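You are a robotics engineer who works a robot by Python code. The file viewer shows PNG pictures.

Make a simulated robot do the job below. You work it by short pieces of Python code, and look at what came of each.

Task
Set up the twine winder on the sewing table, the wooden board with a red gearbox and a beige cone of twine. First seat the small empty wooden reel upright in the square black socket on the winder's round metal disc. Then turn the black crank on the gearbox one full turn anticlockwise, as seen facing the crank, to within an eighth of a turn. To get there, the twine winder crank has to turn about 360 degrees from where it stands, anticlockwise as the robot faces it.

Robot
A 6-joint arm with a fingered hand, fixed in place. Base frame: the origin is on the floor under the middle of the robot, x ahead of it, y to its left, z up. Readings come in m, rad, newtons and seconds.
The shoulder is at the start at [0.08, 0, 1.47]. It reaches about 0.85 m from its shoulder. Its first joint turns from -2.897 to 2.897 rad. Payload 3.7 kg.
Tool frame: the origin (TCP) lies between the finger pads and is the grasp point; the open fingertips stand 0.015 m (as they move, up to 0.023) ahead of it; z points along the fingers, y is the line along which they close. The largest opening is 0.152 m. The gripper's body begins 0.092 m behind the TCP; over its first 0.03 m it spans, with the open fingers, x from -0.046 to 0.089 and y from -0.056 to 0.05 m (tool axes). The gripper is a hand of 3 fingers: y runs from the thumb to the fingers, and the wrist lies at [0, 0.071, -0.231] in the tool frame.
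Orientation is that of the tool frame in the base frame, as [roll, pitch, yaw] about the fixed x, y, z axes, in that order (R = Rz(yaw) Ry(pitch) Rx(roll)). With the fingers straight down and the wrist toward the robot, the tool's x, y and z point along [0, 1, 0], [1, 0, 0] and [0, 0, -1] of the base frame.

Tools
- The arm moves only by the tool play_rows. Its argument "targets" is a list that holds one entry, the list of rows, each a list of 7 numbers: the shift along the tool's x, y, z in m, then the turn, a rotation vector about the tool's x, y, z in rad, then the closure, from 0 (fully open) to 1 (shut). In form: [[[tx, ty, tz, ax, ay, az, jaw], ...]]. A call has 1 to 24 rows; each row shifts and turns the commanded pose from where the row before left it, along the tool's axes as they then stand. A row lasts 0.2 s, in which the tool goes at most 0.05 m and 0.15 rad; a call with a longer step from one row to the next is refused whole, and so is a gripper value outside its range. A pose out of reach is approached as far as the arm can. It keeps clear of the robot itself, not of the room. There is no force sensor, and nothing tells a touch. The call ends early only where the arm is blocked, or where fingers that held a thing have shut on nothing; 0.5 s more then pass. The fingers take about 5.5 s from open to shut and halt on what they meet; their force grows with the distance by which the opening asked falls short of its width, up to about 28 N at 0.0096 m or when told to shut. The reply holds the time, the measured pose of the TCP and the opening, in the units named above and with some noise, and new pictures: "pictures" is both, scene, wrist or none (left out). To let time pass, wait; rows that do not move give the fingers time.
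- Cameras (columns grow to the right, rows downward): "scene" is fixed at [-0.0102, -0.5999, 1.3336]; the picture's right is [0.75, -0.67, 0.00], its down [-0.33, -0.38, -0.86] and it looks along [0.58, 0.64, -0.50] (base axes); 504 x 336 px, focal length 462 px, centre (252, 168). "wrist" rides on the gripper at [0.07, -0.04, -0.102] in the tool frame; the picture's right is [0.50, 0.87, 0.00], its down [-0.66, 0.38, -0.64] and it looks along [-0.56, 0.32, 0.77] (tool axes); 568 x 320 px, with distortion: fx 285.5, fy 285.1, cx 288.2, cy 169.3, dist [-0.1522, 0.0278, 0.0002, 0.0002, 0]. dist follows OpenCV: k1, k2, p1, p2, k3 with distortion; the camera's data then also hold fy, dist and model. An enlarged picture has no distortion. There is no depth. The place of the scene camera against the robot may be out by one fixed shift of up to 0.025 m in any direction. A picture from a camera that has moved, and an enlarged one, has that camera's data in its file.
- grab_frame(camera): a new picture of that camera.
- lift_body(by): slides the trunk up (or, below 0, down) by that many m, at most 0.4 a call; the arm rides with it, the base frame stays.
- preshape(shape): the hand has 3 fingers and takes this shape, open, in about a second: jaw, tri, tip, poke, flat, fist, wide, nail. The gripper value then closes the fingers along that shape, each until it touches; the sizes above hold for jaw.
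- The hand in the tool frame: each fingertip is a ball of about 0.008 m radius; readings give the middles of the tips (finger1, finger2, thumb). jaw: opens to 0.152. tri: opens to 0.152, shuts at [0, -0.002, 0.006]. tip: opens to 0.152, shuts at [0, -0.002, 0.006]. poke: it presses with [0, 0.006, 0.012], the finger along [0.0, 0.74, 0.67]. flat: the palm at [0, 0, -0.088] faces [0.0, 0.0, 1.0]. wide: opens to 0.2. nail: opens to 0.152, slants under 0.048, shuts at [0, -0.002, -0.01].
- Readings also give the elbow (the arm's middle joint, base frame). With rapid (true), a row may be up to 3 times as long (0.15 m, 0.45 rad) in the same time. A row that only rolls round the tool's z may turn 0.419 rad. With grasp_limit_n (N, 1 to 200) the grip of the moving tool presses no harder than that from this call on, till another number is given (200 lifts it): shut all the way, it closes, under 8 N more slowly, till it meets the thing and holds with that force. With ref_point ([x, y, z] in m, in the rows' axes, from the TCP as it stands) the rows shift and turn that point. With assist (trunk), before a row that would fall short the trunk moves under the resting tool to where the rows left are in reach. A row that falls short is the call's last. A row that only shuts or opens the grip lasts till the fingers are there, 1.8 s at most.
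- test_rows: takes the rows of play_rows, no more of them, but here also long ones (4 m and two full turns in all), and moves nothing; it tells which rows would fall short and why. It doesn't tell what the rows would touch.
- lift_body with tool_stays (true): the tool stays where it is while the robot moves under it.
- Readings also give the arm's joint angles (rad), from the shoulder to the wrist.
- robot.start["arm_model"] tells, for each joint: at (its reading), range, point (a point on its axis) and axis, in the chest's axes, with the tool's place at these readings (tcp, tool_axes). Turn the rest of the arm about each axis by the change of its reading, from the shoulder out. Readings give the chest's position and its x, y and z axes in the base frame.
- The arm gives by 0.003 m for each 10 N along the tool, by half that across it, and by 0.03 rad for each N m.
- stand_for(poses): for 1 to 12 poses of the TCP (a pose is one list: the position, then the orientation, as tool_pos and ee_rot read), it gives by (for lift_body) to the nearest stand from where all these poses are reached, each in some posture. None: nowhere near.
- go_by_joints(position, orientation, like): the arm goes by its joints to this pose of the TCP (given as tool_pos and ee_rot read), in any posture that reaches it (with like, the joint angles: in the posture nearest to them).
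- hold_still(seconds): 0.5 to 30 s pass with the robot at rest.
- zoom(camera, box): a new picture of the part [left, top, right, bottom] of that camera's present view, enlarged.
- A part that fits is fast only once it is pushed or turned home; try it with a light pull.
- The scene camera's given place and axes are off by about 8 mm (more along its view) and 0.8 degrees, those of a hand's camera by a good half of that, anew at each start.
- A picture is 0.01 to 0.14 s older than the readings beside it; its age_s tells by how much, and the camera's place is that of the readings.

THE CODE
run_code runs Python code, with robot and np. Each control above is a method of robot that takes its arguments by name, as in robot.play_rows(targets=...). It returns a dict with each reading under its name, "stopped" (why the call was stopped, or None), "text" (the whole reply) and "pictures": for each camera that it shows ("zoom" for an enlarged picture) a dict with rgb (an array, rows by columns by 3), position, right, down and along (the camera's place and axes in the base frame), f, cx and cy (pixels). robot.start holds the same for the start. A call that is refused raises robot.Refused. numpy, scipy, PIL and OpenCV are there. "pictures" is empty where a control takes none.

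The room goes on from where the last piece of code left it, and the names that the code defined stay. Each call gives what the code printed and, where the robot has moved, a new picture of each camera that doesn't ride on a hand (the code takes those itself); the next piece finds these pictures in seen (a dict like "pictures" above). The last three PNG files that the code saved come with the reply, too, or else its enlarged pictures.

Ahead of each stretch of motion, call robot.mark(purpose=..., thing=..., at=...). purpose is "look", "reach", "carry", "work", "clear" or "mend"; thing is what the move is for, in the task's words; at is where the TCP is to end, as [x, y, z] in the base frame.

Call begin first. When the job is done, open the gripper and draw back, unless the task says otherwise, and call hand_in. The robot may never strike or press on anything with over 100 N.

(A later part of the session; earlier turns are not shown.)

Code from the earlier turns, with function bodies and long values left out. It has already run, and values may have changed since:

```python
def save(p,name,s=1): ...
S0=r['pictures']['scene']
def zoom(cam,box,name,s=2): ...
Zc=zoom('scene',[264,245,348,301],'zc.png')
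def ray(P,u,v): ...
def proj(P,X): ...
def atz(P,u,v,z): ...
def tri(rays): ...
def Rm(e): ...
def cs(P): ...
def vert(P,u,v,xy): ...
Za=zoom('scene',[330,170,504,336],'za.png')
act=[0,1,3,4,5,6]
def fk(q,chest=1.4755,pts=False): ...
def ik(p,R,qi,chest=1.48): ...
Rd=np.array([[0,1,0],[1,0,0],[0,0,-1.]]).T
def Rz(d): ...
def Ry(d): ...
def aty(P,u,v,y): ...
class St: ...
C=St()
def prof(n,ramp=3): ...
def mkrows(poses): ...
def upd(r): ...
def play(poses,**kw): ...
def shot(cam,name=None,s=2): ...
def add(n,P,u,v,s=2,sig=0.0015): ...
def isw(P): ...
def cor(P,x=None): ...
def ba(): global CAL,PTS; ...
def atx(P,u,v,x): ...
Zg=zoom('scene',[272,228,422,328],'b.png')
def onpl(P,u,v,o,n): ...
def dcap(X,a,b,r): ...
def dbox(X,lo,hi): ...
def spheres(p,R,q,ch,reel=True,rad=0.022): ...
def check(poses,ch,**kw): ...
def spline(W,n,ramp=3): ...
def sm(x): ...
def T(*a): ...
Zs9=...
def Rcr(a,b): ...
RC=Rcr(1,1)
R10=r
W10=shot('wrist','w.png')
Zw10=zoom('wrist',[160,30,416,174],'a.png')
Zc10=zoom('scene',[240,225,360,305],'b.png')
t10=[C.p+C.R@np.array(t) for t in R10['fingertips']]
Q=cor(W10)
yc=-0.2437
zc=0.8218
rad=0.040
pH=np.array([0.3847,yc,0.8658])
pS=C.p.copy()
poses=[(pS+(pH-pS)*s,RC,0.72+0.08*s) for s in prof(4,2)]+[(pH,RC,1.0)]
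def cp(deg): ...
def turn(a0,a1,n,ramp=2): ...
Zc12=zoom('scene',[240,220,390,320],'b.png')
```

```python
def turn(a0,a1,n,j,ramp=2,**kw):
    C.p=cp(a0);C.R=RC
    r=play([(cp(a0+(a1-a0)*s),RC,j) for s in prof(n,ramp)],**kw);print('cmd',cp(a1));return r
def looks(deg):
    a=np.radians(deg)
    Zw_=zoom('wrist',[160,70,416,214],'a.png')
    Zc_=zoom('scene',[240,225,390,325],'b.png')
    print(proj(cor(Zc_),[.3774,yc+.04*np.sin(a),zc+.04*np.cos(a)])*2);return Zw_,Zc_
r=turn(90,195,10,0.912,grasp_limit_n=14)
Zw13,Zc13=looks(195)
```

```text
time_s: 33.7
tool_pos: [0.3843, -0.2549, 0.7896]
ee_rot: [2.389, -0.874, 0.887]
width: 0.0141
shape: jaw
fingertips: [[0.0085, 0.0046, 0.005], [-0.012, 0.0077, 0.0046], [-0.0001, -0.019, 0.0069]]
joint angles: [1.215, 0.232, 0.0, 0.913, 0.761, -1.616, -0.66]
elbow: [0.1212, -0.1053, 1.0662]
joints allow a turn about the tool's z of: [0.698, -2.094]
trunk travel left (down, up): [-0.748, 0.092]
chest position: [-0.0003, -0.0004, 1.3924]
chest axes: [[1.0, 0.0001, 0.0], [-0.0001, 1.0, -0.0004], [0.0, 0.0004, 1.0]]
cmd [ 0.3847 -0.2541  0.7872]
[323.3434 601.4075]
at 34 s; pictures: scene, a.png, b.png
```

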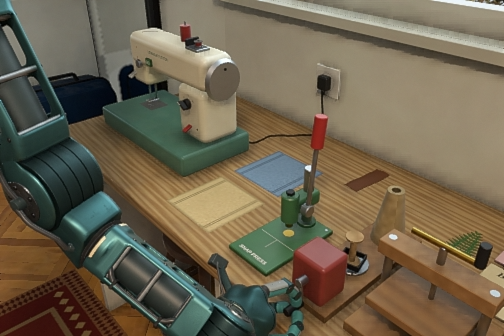

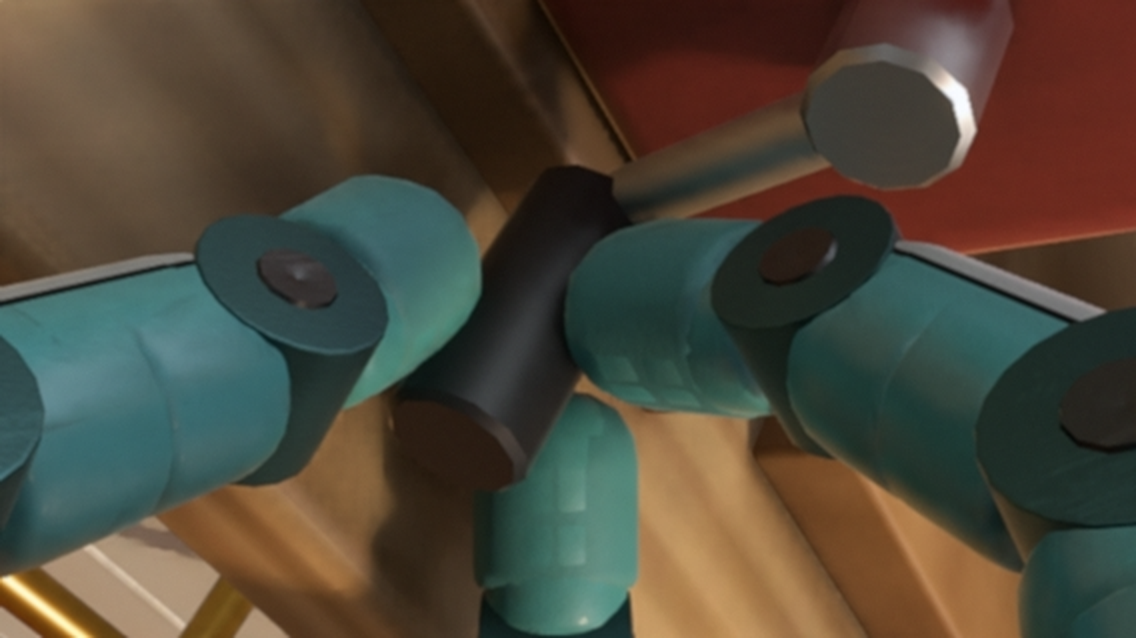

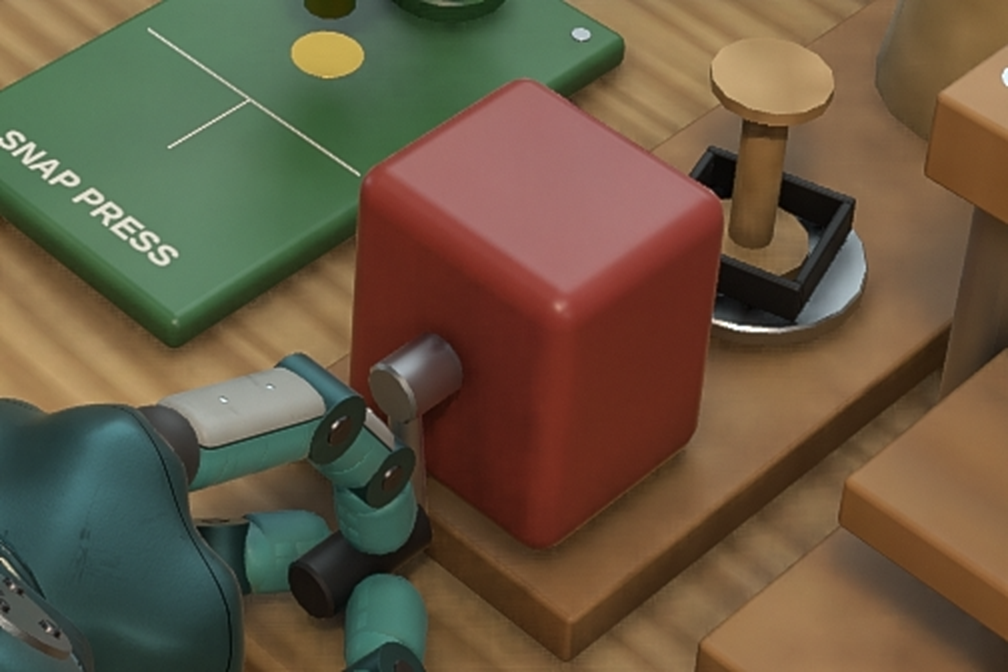

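```python
h,e=T((Zw13,452,443),(Zc13,310,591));print(h,e,np.degrees(np.arctan2(h[1]-yc,h[2]-zc))%360,np.hypot(h[1]-yc,h[2]-zc))
for t in C.r['fingertips']:
    X=C.p+C.R@np.array(t);print(X,X-h,np.linalg.norm((X-h)[1:]))
for pitch in (28,20):
 for roll in (0,30,45,60):
  for a in (240,270,315,360):
    Rr=Ry(-(90-pitch))@Rz(-60+roll)@Rd
    q,e=ik(cp(a),Rr,C.r['joint angles'],1.396);print(pitch,roll,a,np.round(q[act],2),round(e,4))
```

```text
[ 0.3766 -0.2497  0.7827] [0.0008, 0.0008] 188.71217016493534 0.039563556078600175
[ 0.3932 -0.2547  0.7958] [ 0.0166 -0.005   0.0131] 0.014008345286815946
[ 0.3853 -0.2675  0.7816] [ 0.0087 -0.0178 -0.0011] 0.017879100669665235
[ 0.3859 -0.2385  0.778 ] [ 0.0093  0.0112 -0.0047] 0.012196760480436008
28 0 240 [ 1.24  0.28  0.92  0.75 -1.67 -0.64] 0.0
28 0 270 [ 1.24  0.26  1.03  0.76 -1.74 -0.58] 0.0
28 0 315 [ 1.23  0.19  1.25  0.78 -1.84 -0.46] 0.0
28 0 360 [ 1.2   0.1   1.42  0.81 -1.87 -0.39] 0.0
28 30 240 [ 1.18  0.17  1.18  0.53 -1.52 -0.91] 0.0
28 30 270 [ 1.18  0.16  1.26  0.53 -1.59 -0.88] 0.0
28 30 315 [ 1.17  0.11  1.44  0.54 -1.69 -0.8 ] 0.0
28 30 360 [ 1.13  0.03  1.59  0.54 -1.73 -0.74] 0.0
28 45 240 [ 1.15  0.12  1.27  0.44 -1.4  -1.06] 0.0
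28 45 270 [ 1.16  0.11  1.36  0.43 -1.47 -1.03] 0.0
28 45 315 [ 1.14  0.06  1.53  0.43 -1.58 -0.97] 0.0
28 45 360 [ 1.1  -0.01  1.66  0.43 -1.61 -0.91] 0.0
28 60 240 [ 1.12  0.06  1.35  0.36 -1.26 -1.21] 0.0
28 60 270 [ 1.13  0.06  1.43  0.36 -1.33 -1.19] 0.0
28 60 315 [ 1.11  0.02  1.59  0.35 -1.44 -1.13] 0.0
28 60 360 [ 1.07 -0.06  1.72  0.34 -1.47 -1.07] 0.0
20 0 240 [ 1.28  0.34  0.7   0.84 -1.6  -0.85] 0.0
20 0 270 [ 1.29  0.3   0.86  0.84 -1.68 -0.77] 0.0
20 0 315 [ 1.28  0.2   1.12  0.87 -1.78 -0.63] 0.0
20 0 360 [ 1.25  0.1   1.31  0.89 -1.82 -0.55] 0.0
20 30 240 [ 1.24  0.18  1.05  0.66 -1.43 -1.08] 0.0
20 30 270 [ 1.24  0.17  1.15  0.65 -1.51 -1.03] 0.0
20 30 315 [ 1.23  0.1   1.35  0.65 -1.61 -0.94] 0.0
20 30 360 [ 1.2   0.01  1.51  0.66 -1.64 -0.88] 0.0
20 45 240 [ 1.21  0.12  1.16  0.59 -1.31 -1.22] 0.0
20 45 270 [ 1.22  0.11  1.26  0.57 -1.38 -1.18] 0.0
20 45 315 [ 1.2   0.05  1.44  0.57 -1.48 -1.1 ] 0.0
20 45 360 [ 1.17 -0.03  1.59  0.56 -1.51 -1.04] 0.0
20 60 240 [ 1.19  0.06  1.25  0.53 -1.15 -1.37] 0.0
20 60 270 [ 1.19  0.06  1.34  0.52 -1.23 -1.33] 0.0
20 60 315 [ 1.18 -0.    1.51  0.5  -1.33 -1.26] 0.0
20 60 360 [ 1.14 -0.08  1.65  0.48 -1.35 -1.19] 0.0
at 34 s; pictures: none, as the robot has not moved
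```

```python
C.p=cp(195);C.R=RC
def Rr(ro): return Ry(-62)@Rz(-60+ro)@Rd
poses=[]
for s in prof(17,2):
    a=195+(363-195)*s
    u=np.clip((a-195)/120,0,1)
    poses.append((cp(a)-[0,0,.001*min(1,s*5)],Rr(58*(1-(1-u)**1.5)),0.912))
print(robot.test_rows(targets=[mkrows(poses)])['text'])
pE,RE=poses[-1][:2]
r=play(poses)
Zw14,Zc14=looks(360)
```

```text
every row is in reach
fingertips at the last pose, as now bent (base frame): [[0.391, -0.233, 0.868], [0.392, -0.254, 0.869], [0.382, -0.241, 0.847]]
time_s: 37.5
tool_pos: [0.3844, -0.2435, 0.8663]
ee_rot: [2.062, -0.035, 1.552]
width: 0.0129
shape: jaw
fingertips: [[0.0116, 0.0064, 0.0047], [-0.011, 0.0061, 0.0041], [0.0001, -0.014, 0.0057]]
joint angles: [1.072, -0.054, 0.0, 1.71, 0.349, -1.494, -1.047]
elbow: [0.0887, -0.0141, 1.0464]
joints allow a turn about the tool's z of: [4.363, -1.396]
trunk travel left (down, up): [-0.748, 0.092]
chest position: [-0.0003, -0.0004, 1.3921]
chest axes: [[1.0, 0.0003, 0.0003], [-0.0003, 1.0, 0.0002], [-0.0003, -0.0002, 1.0]]
[302.8166 332.9237]
at 38 s; pictures: scene, a.png, b.png
```

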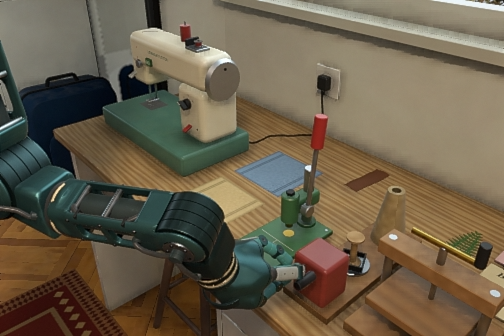

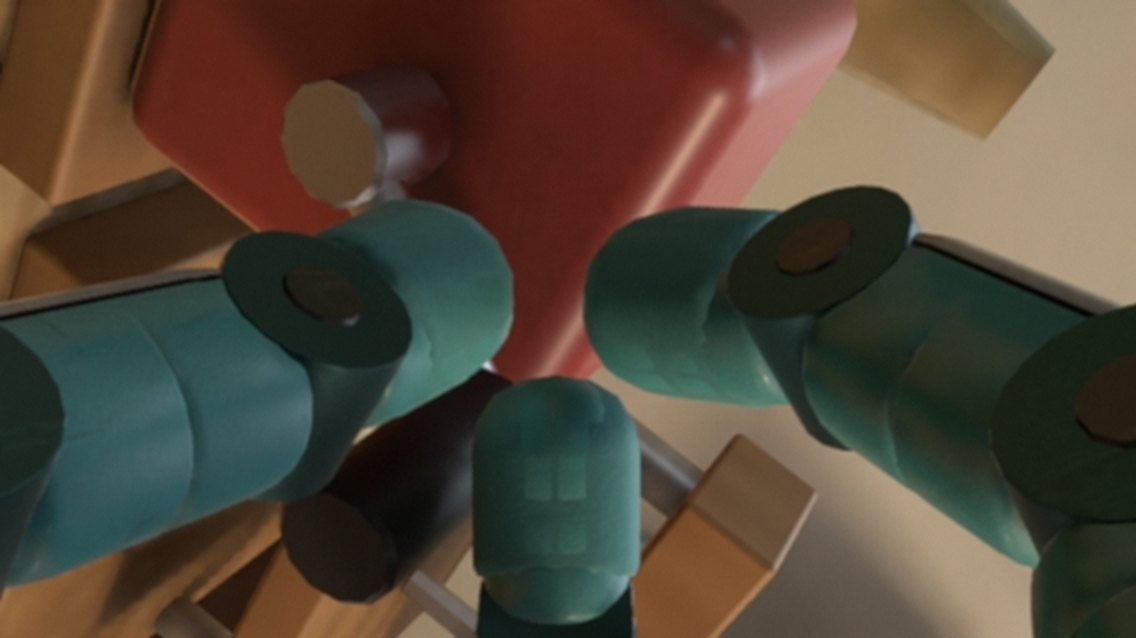

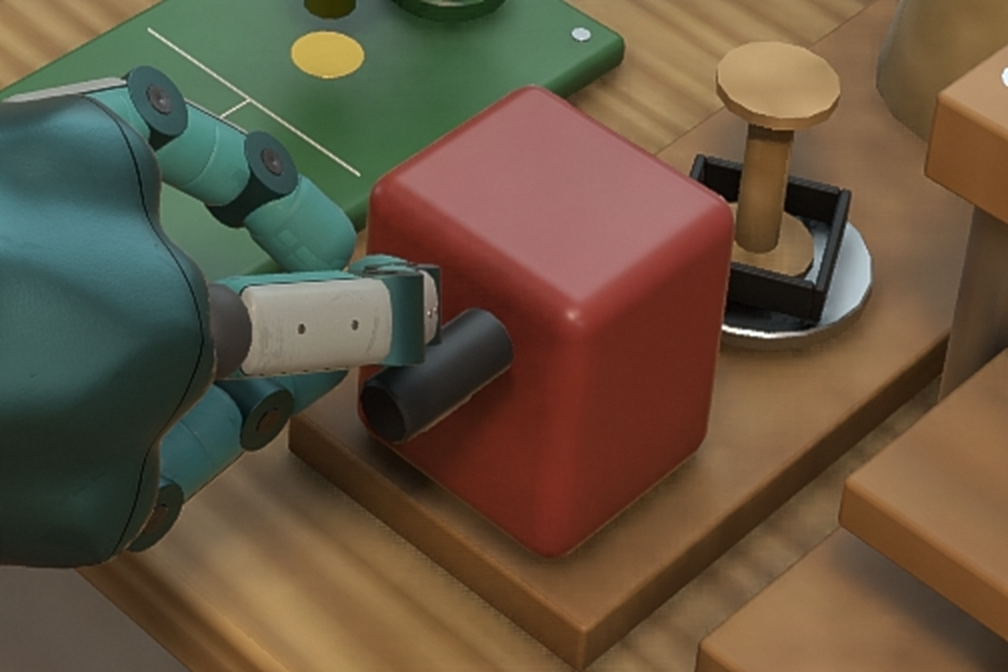

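```python
h,e=T((Zw14,337,548),(Zc14,382,414));print('handle',h,e)
hubn=atz(cor(Zw14),326/2,144/2,zc);print('hub by z',hubn,'by x',atx(cor(Zw14),326/2,144/2,.4092))
print('board new',atz(cor(Zc14),584/2,629/2,.7755),atz(cor(Zc14),290/2,418/2,.7755))
print('board old',atz(cor(Zg),356/2,598/2,.7755),atz(cor(Zg),67/2,378/2,.7755))
print('reel',atz(cor(Zc14),778/2,79/2,.8435),atz(cor(Zs9),491/2,147/2,.8435))
print(np.degrees(np.arctan2(h[1]-hubn[1],h[2]-zc))%360,np.hypot(h[1]-hubn[1],h[2]-zc))
for t in C.r['fingertips']:
    X=C.p+C.R@np.array(t);print(X,X-h,np.linalg.norm((X-h)[1:]))
Zq=zoom('scene',[270,255,354,311],'a.png')
Zq2=zoom('scene',[260,170,470,336],'b.png')
W14=shot('wrist','w.png')
```

```text
handle [ 0.3763 -0.27    0.8564] [0.0004, 0.0004]
hub by z [ 0.4061 -0.2483  0.8218] by x [ 0.4092 -0.2502  0.8203]
board new [ 0.4231 -0.2966  0.7755] [ 0.419  -0.2008  0.7755]
board old [ 0.4233 -0.2924  0.7755] [ 0.4224 -0.1944  0.7755]
reel [ 0.5507 -0.2459  0.8435] [ 0.5507 -0.244   0.8435]
327.89363162742916 0.04089103558976813
[ 0.3918 -0.2322  0.8701] [0.0155 0.0379 0.0137] 0.04027555815940438
[ 0.3907 -0.2547  0.8694] [0.0144 0.0153 0.0129] 0.020030503759622856
[ 0.3828 -0.2428  0.8513] [ 0.0066  0.0272 -0.0052] 0.02768044281399851
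at 38 s; pictures: a.png, b.png, w.png
```

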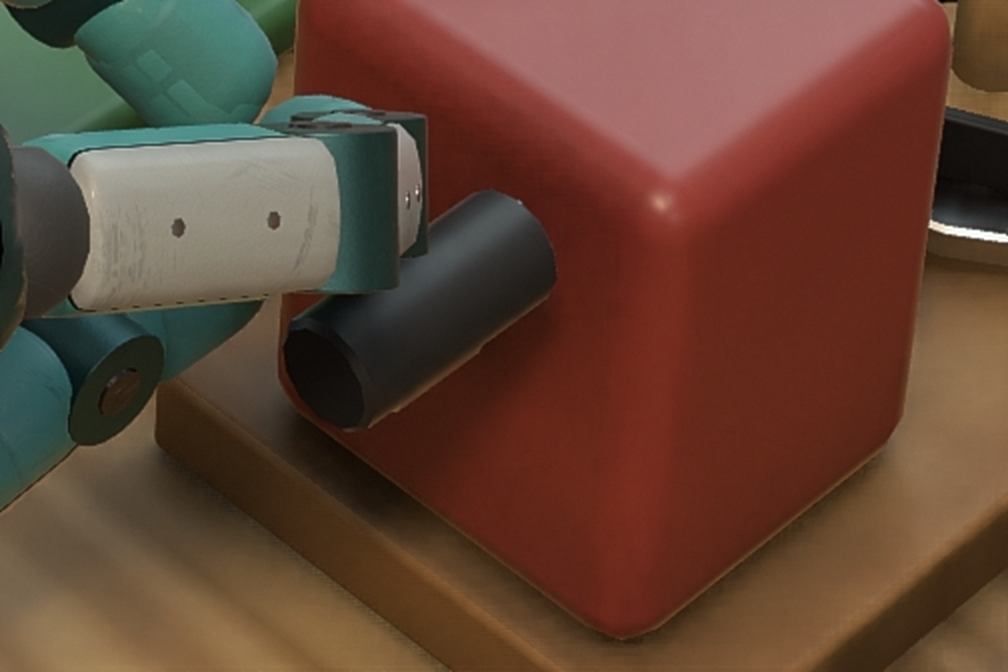

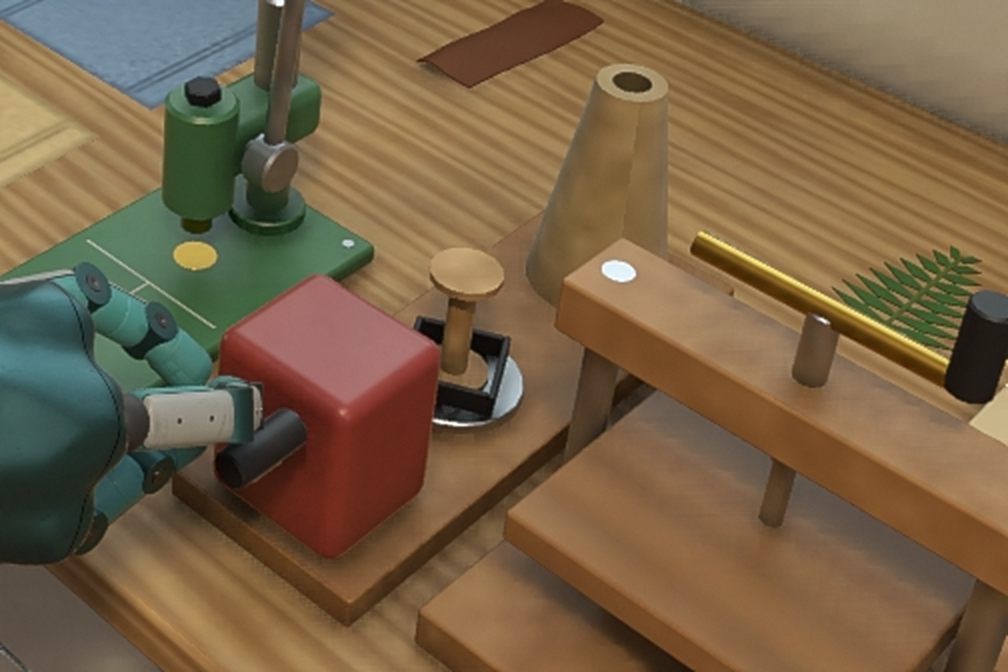

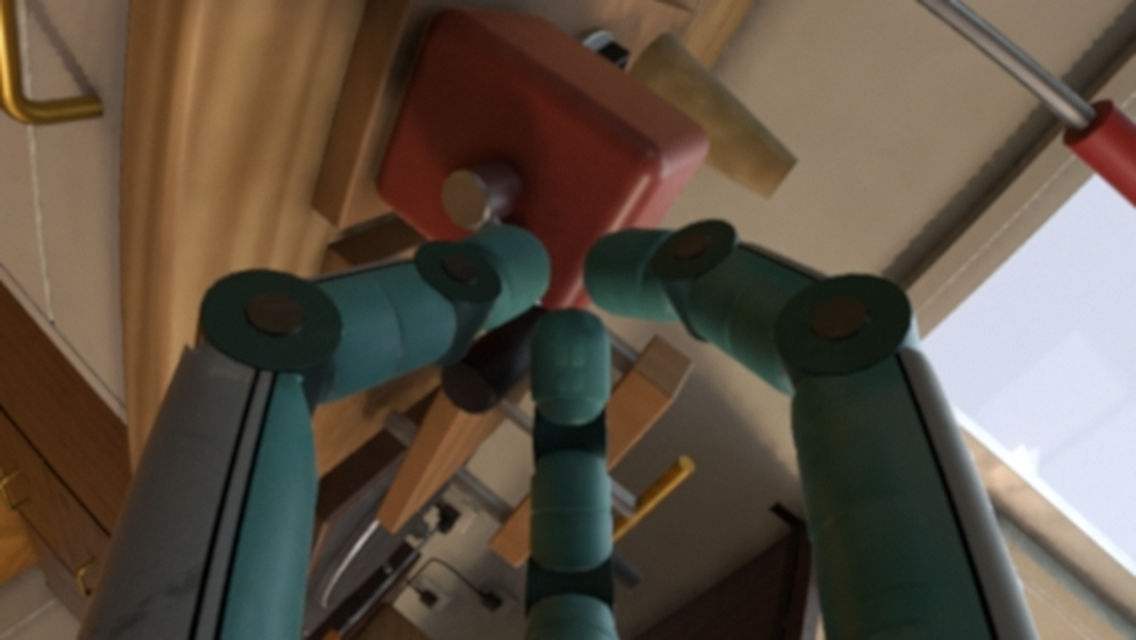

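```python
yc2=-0.249
def cp2(deg):
    a=np.radians(deg);return np.array([0.3837,yc2+rad*np.sin(a),zc+0.003+rad*np.cos(a)])
robot.mark(purpose='mend',thing='black crank on the gearbox',at=cp2(329).tolist())
C.p=pE.copy();C.R=RE
pa=pE+[0,0,.003];pb=cp2(329)
poses=[(pE+(pa-pE)*s,RE,0.695) for s in np.linspace(0,1,6)[1:]]
poses+=[(pa+(pb-pa)*s,Rr(58-43*s**2),0.695) for s in prof(9,3)]
print(np.abs(mkrows(poses)).max(0), np.linalg.norm(np.array(mkrows(poses))[:,3:6],axis=1))
print(robot.test_rows(targets=[mkrows(poses)])['text'])
```

```text
[0.0049 0.001  0.0005 0.     0.     0.1668 0.695 ] [0.     0.     0.     0.     0.     0.0013 0.0104 0.0352 0.0834 0.1251
 0.1668 0.1524 0.1147 0.0612]
every row is in reach
fingertips at the last pose, as now bent (base frame): [[0.394, -0.267, 0.868], [0.386, -0.282, 0.854], [0.384, -0.26, 0.848]]
at 38 s; pictures: scene
```

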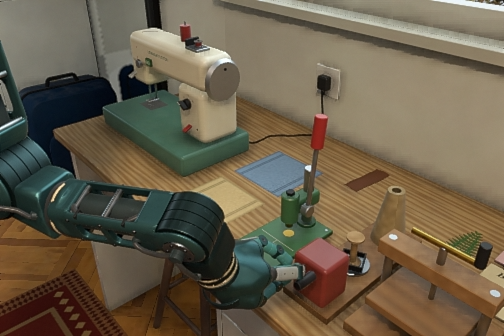

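```python
poses=[(pE+(pa-pE)*s,RE,0.695) for s in np.linspace(0,1,6)[1:]]
poses+=[(pa+(pb-pa)*s,Rr(58-43*s**2),0.695) for s in prof(11,3)]
poses+=[(pb,Rr(15),0.905)]
r=play(poses)
Zw15=zoom('wrist',[160,70,416,214],'a.png')
Zc15=zoom('scene',[240,225,390,325],'b.png')
```

```text
time_s: 43.0
tool_pos: [0.3817, -0.2711, 0.8602]
ee_rot: [2.219, -0.675, 1.131]
width: 0.0161
shape: jaw
fingertips: [[0.0134, 0.0081, 0.005], [-0.0128, 0.0079, 0.0065], [0.0002, -0.0159, 0.0064]]
joint angles: [1.204, 0.145, 0.0, 1.381, 0.656, -1.799, -0.623]
elbow: [0.1102, -0.0762, 1.0564]
joints allow a turn about the tool's z of: [3.665, -2.094]
trunk travel left (down, up): [-0.748, 0.092]
chest position: [-0.0001, -0.0003, 1.3922]
chest axes: [[1.0, 0.0, 0.0001], [0.0, 1.0, 0.0001], [-0.0001, -0.0001, 1.0]]
at 43 s; pictures: scene, a.png, b.png
```

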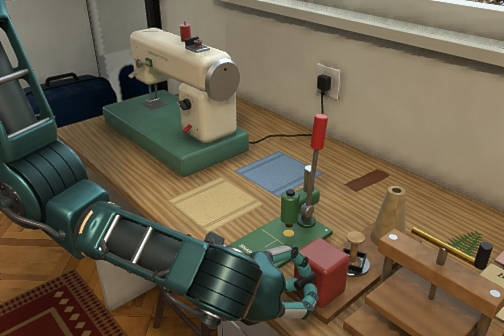

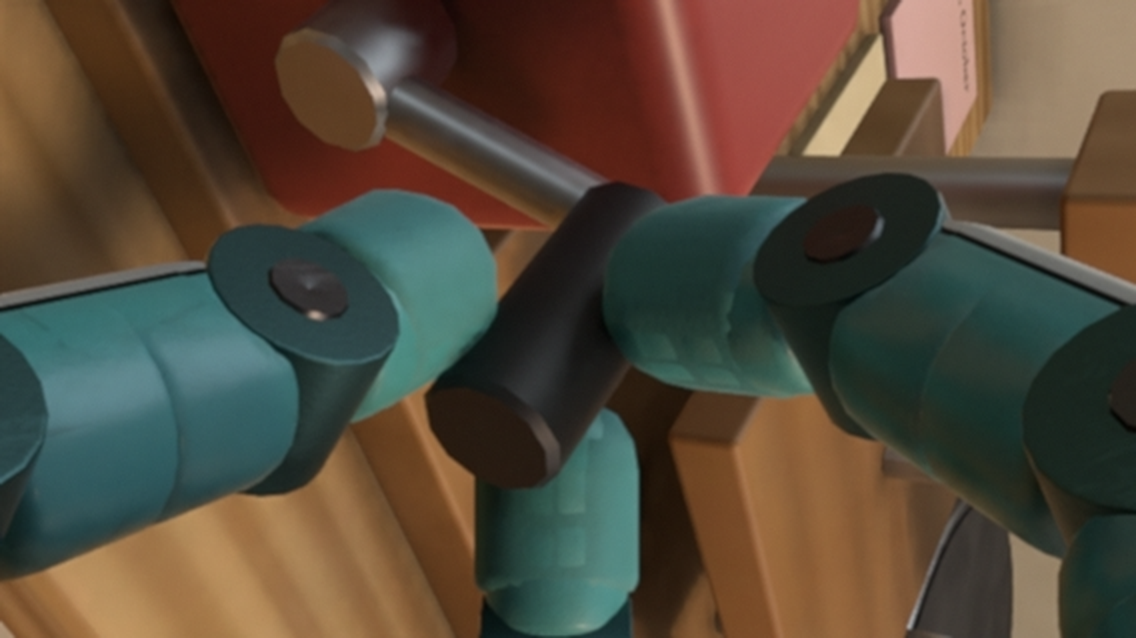

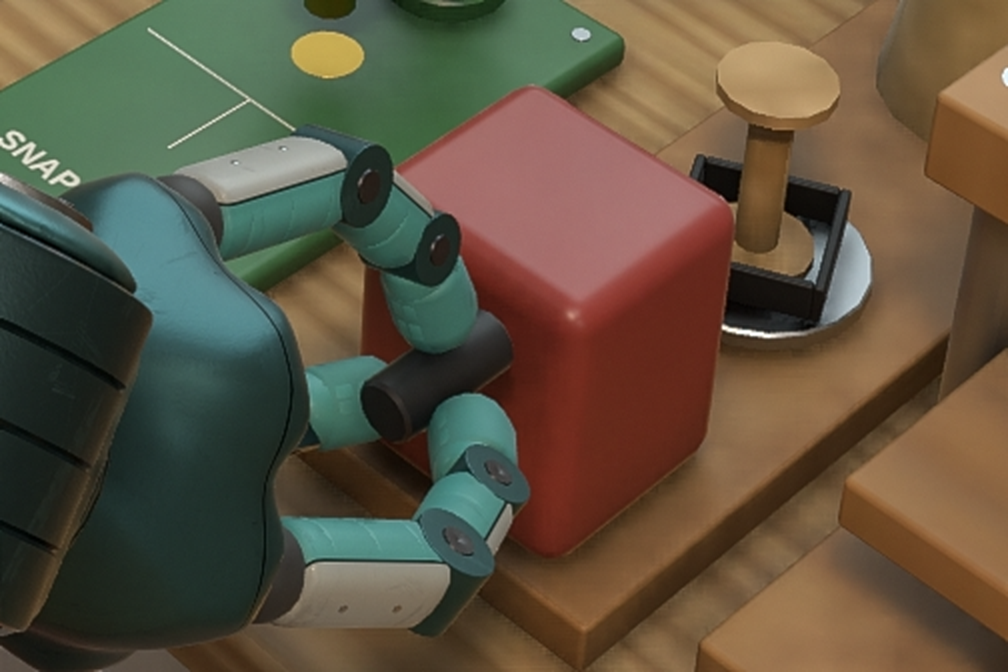

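```python
robot.mark(purpose='work',thing='black crank on the gearbox',at=cp2(364).tolist())
C.p=pb.copy();C.R=Rr(15)
poses=[(cp2(329+35*s),Rr(15+15*s),0.905) for s in prof(6,2)]
pE,RE=poses[-1][:2]
r=play(poses)
Zw16=zoom('wrist',[160,70,416,214],'a.png')
Zc16=zoom('scene',[240,225,390,325],'b.png')
print(proj(cor(Zc16),[.376,yc2,zc+.04])*2)
```

```text
time_s: 44.7
tool_pos: [0.3819, -0.2478, 0.8671]
ee_rot: [2.116, -0.457, 1.31]
width: 0.0166
shape: jaw
fingertips: [[0.0117, 0.0055, 0.0049], [-0.0132, 0.0069, 0.0057], [0.0002, -0.0159, 0.0064]]
joint angles: [1.147, 0.038, 0.0, 1.576, 0.546, -1.73, -0.757]
elbow: [0.0989, -0.044, 1.0481]
joints allow a turn about the tool's z of: [3.84, -1.92]
trunk travel left (down, up): [-0.748, 0.092]
chest position: [-0.0006, -0.0006, 1.3922]
chest axes: [[1.0, -0.0001, 0.0004], [0.0001, 1.0, 0.0003], [-0.0004, -0.0003, 1.0]]
[314.929  348.2166]
at 45 s; pictures: scene, a.png, b.png
```

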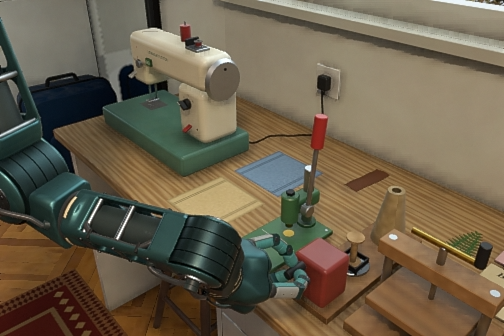

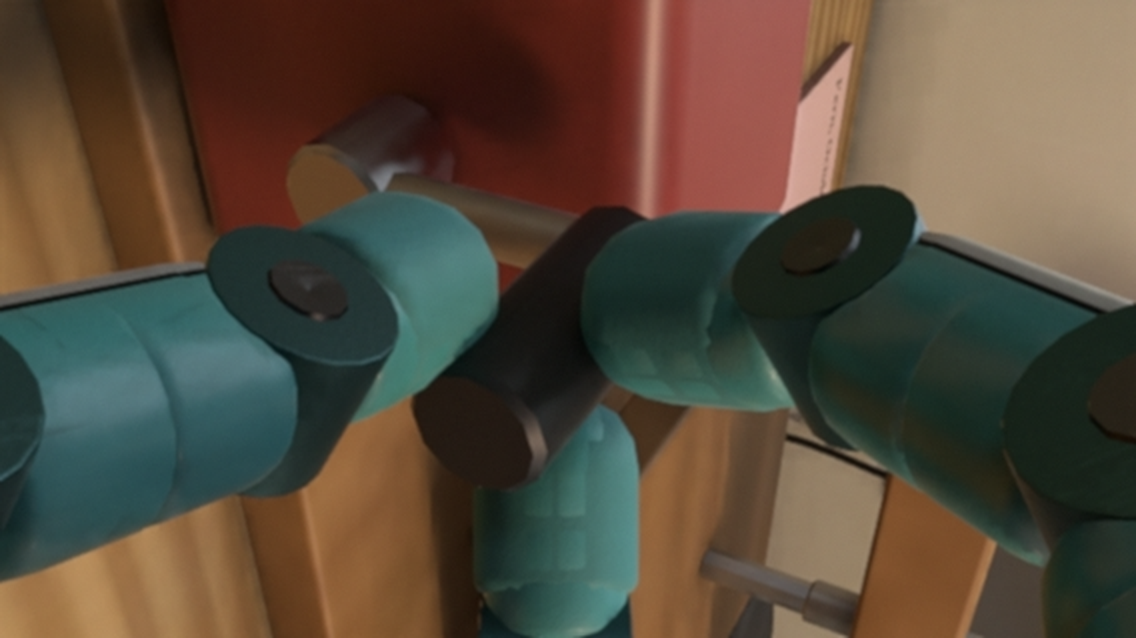

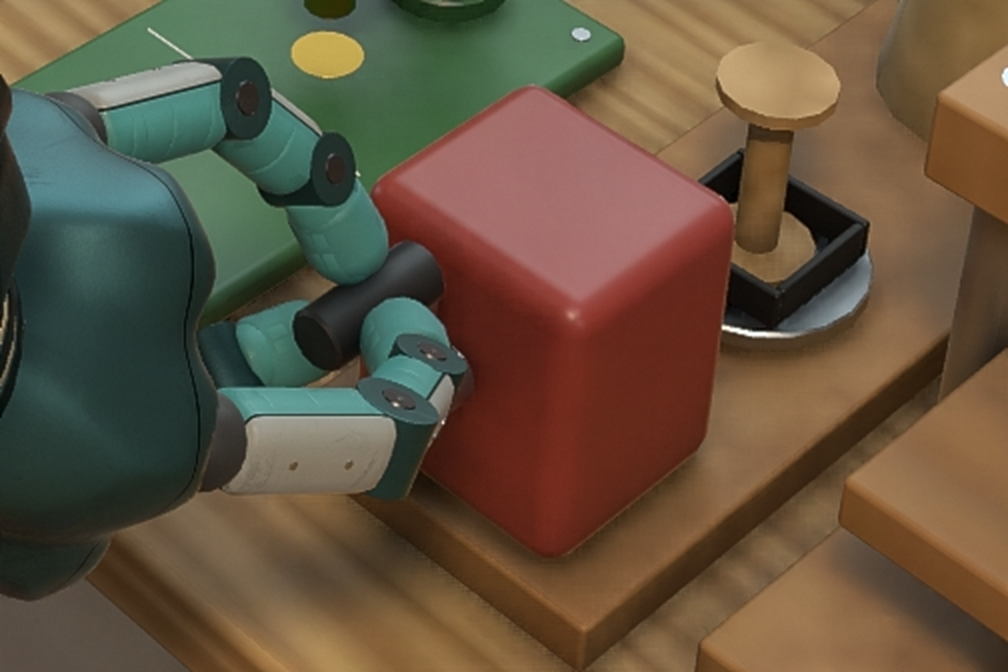

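```python
C.p=pE.copy();C.R=RE
pF=pE+[-0.09,0,0.015]
poses=[(pE,RE,0.78)]+[(pE+np.array([-0.09*s,0,0.015*s*s]),RE,max(0.0,0.78-0.045*(i+1))) for i,s in enumerate(prof(10,3))]
t=robot.test_rows(targets=[mkrows(poses)])['text'];print(t)
if t.startswith('every row'):
    robot.mark(purpose='clear',thing='black crank on the gearbox',at=pF.tolist())
    r=play(poses)
    Zw17=zoom('wrist',[160,0,416,144],'a.png')
    Zc17=zoom('scene',[272,222,392,302],'b.png')
    Sf=shot('scene','c.png',2.5)
```

```text
every row is in reach
fingertips at the last pose, as now bent (base frame): [[0.303, -0.24, 0.888], [0.298, -0.262, 0.878], [0.292, -0.239, 0.866]]
time_s: 48.2
tool_pos: [0.2932, -0.2483, 0.8796]
ee_rot: [2.12, -0.461, 1.312]
width: 0.1012
shape: jaw
fingertips: [[0.0511, 0.0289, 0.0071], [-0.0513, 0.0293, 0.0069], [-0.0007, -0.0583, 0.0066]]
joint angles: [1.438, -0.037, 0.0, 1.71, 0.51, -1.932, -0.983]
elbow: [0.0829, -0.0221, 1.0464]
joints allow a turn about the tool's z of: [0.175, -1.92]
trunk travel left (down, up): [-0.748, 0.092]
chest position: [-0.0, -0.0004, 1.3922]
chest axes: [[1.0, 0.0, 0.0], [0.0, 1.0, 0.0002], [0.0, -0.0002, 1.0]]
at 48 s; pictures: scene, a.png, b.png, c.png
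```

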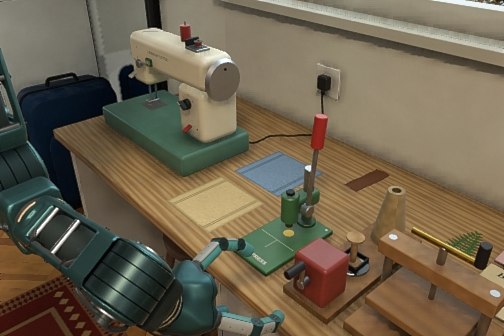

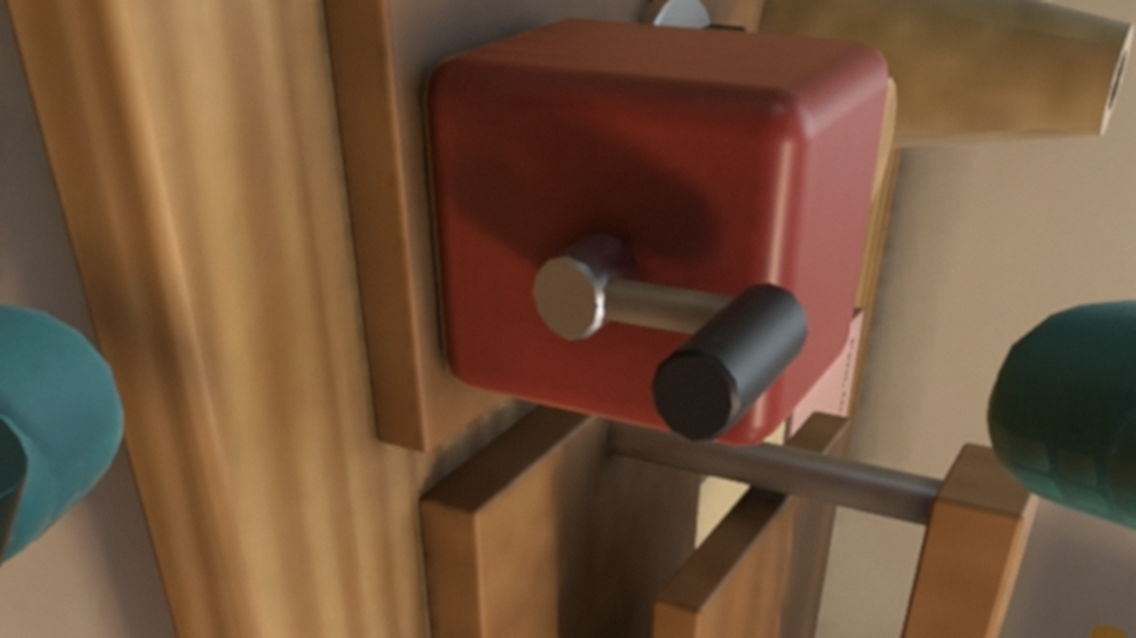

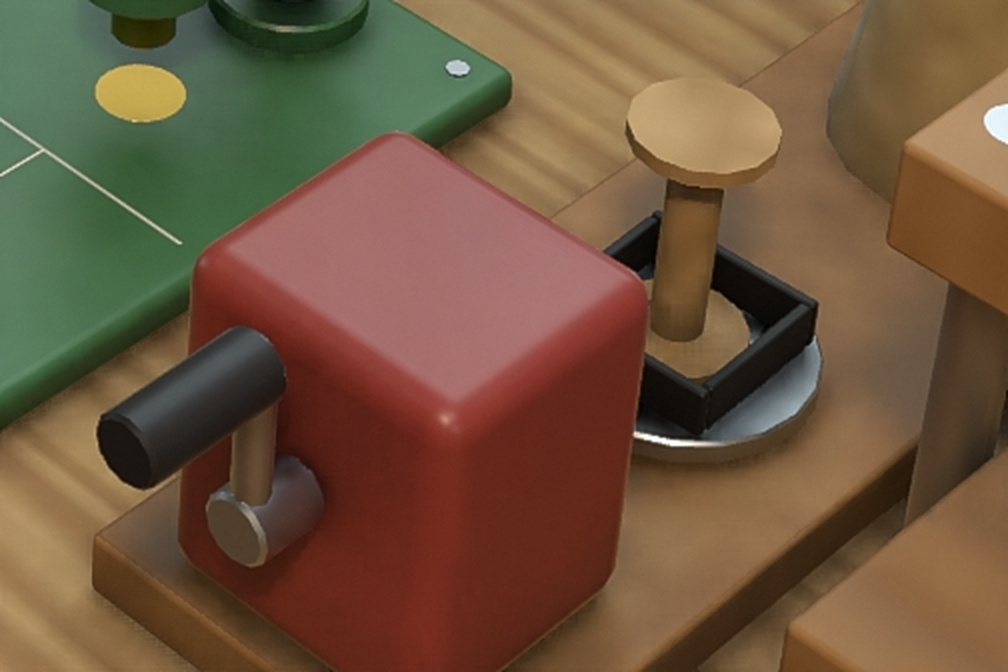

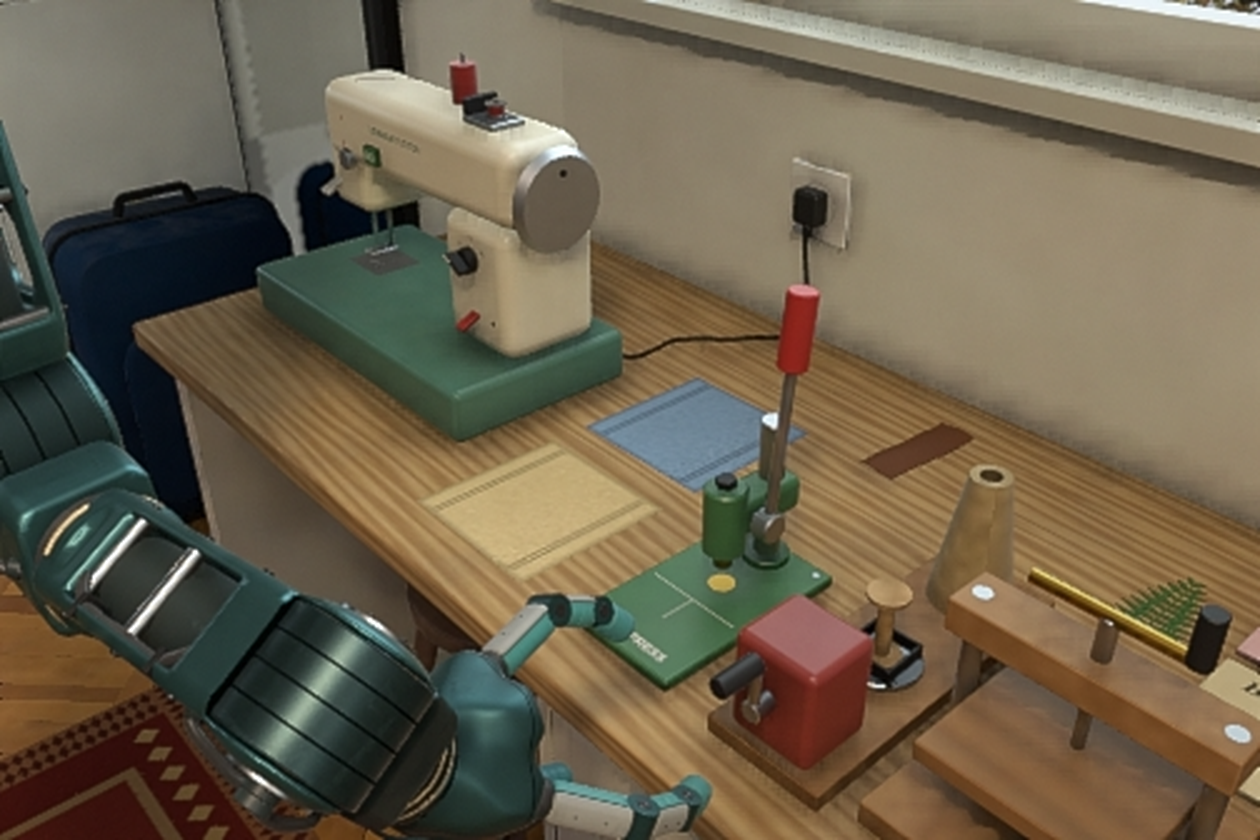

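```python
h,e=T((Zw17,691,397),(Zc17,122,454));hb,e2=T((Zw17,566,298),(Zc17,233,530))
print(h,e,hb,e2,'angle',360+np.degrees(np.arctan2(h[1]-hb[1]+0.0008,h[2]-hb[2])))
print('reel top',atz(cor(Zc17),704/2,126/2,.8435),'socket',(atz(cor(Zc17),657/2,211/2,.796)+atz(cor(Zc17),706/2,395/2,.796))/2)
```

```text
[ 0.3758 -0.2484  0.8628] [0.0002, 0.0002] [ 0.4075 -0.2483  0.823 ] [0.0002, 0.0002] angle 360.9954311896678
reel top [ 0.5502 -0.2464  0.8435] socket [ 0.55   -0.2467  0.796 ]
at 48 s; pictures: none, as the robot has not moved
```

Request:
hand_in()

```text
Handed in.
```

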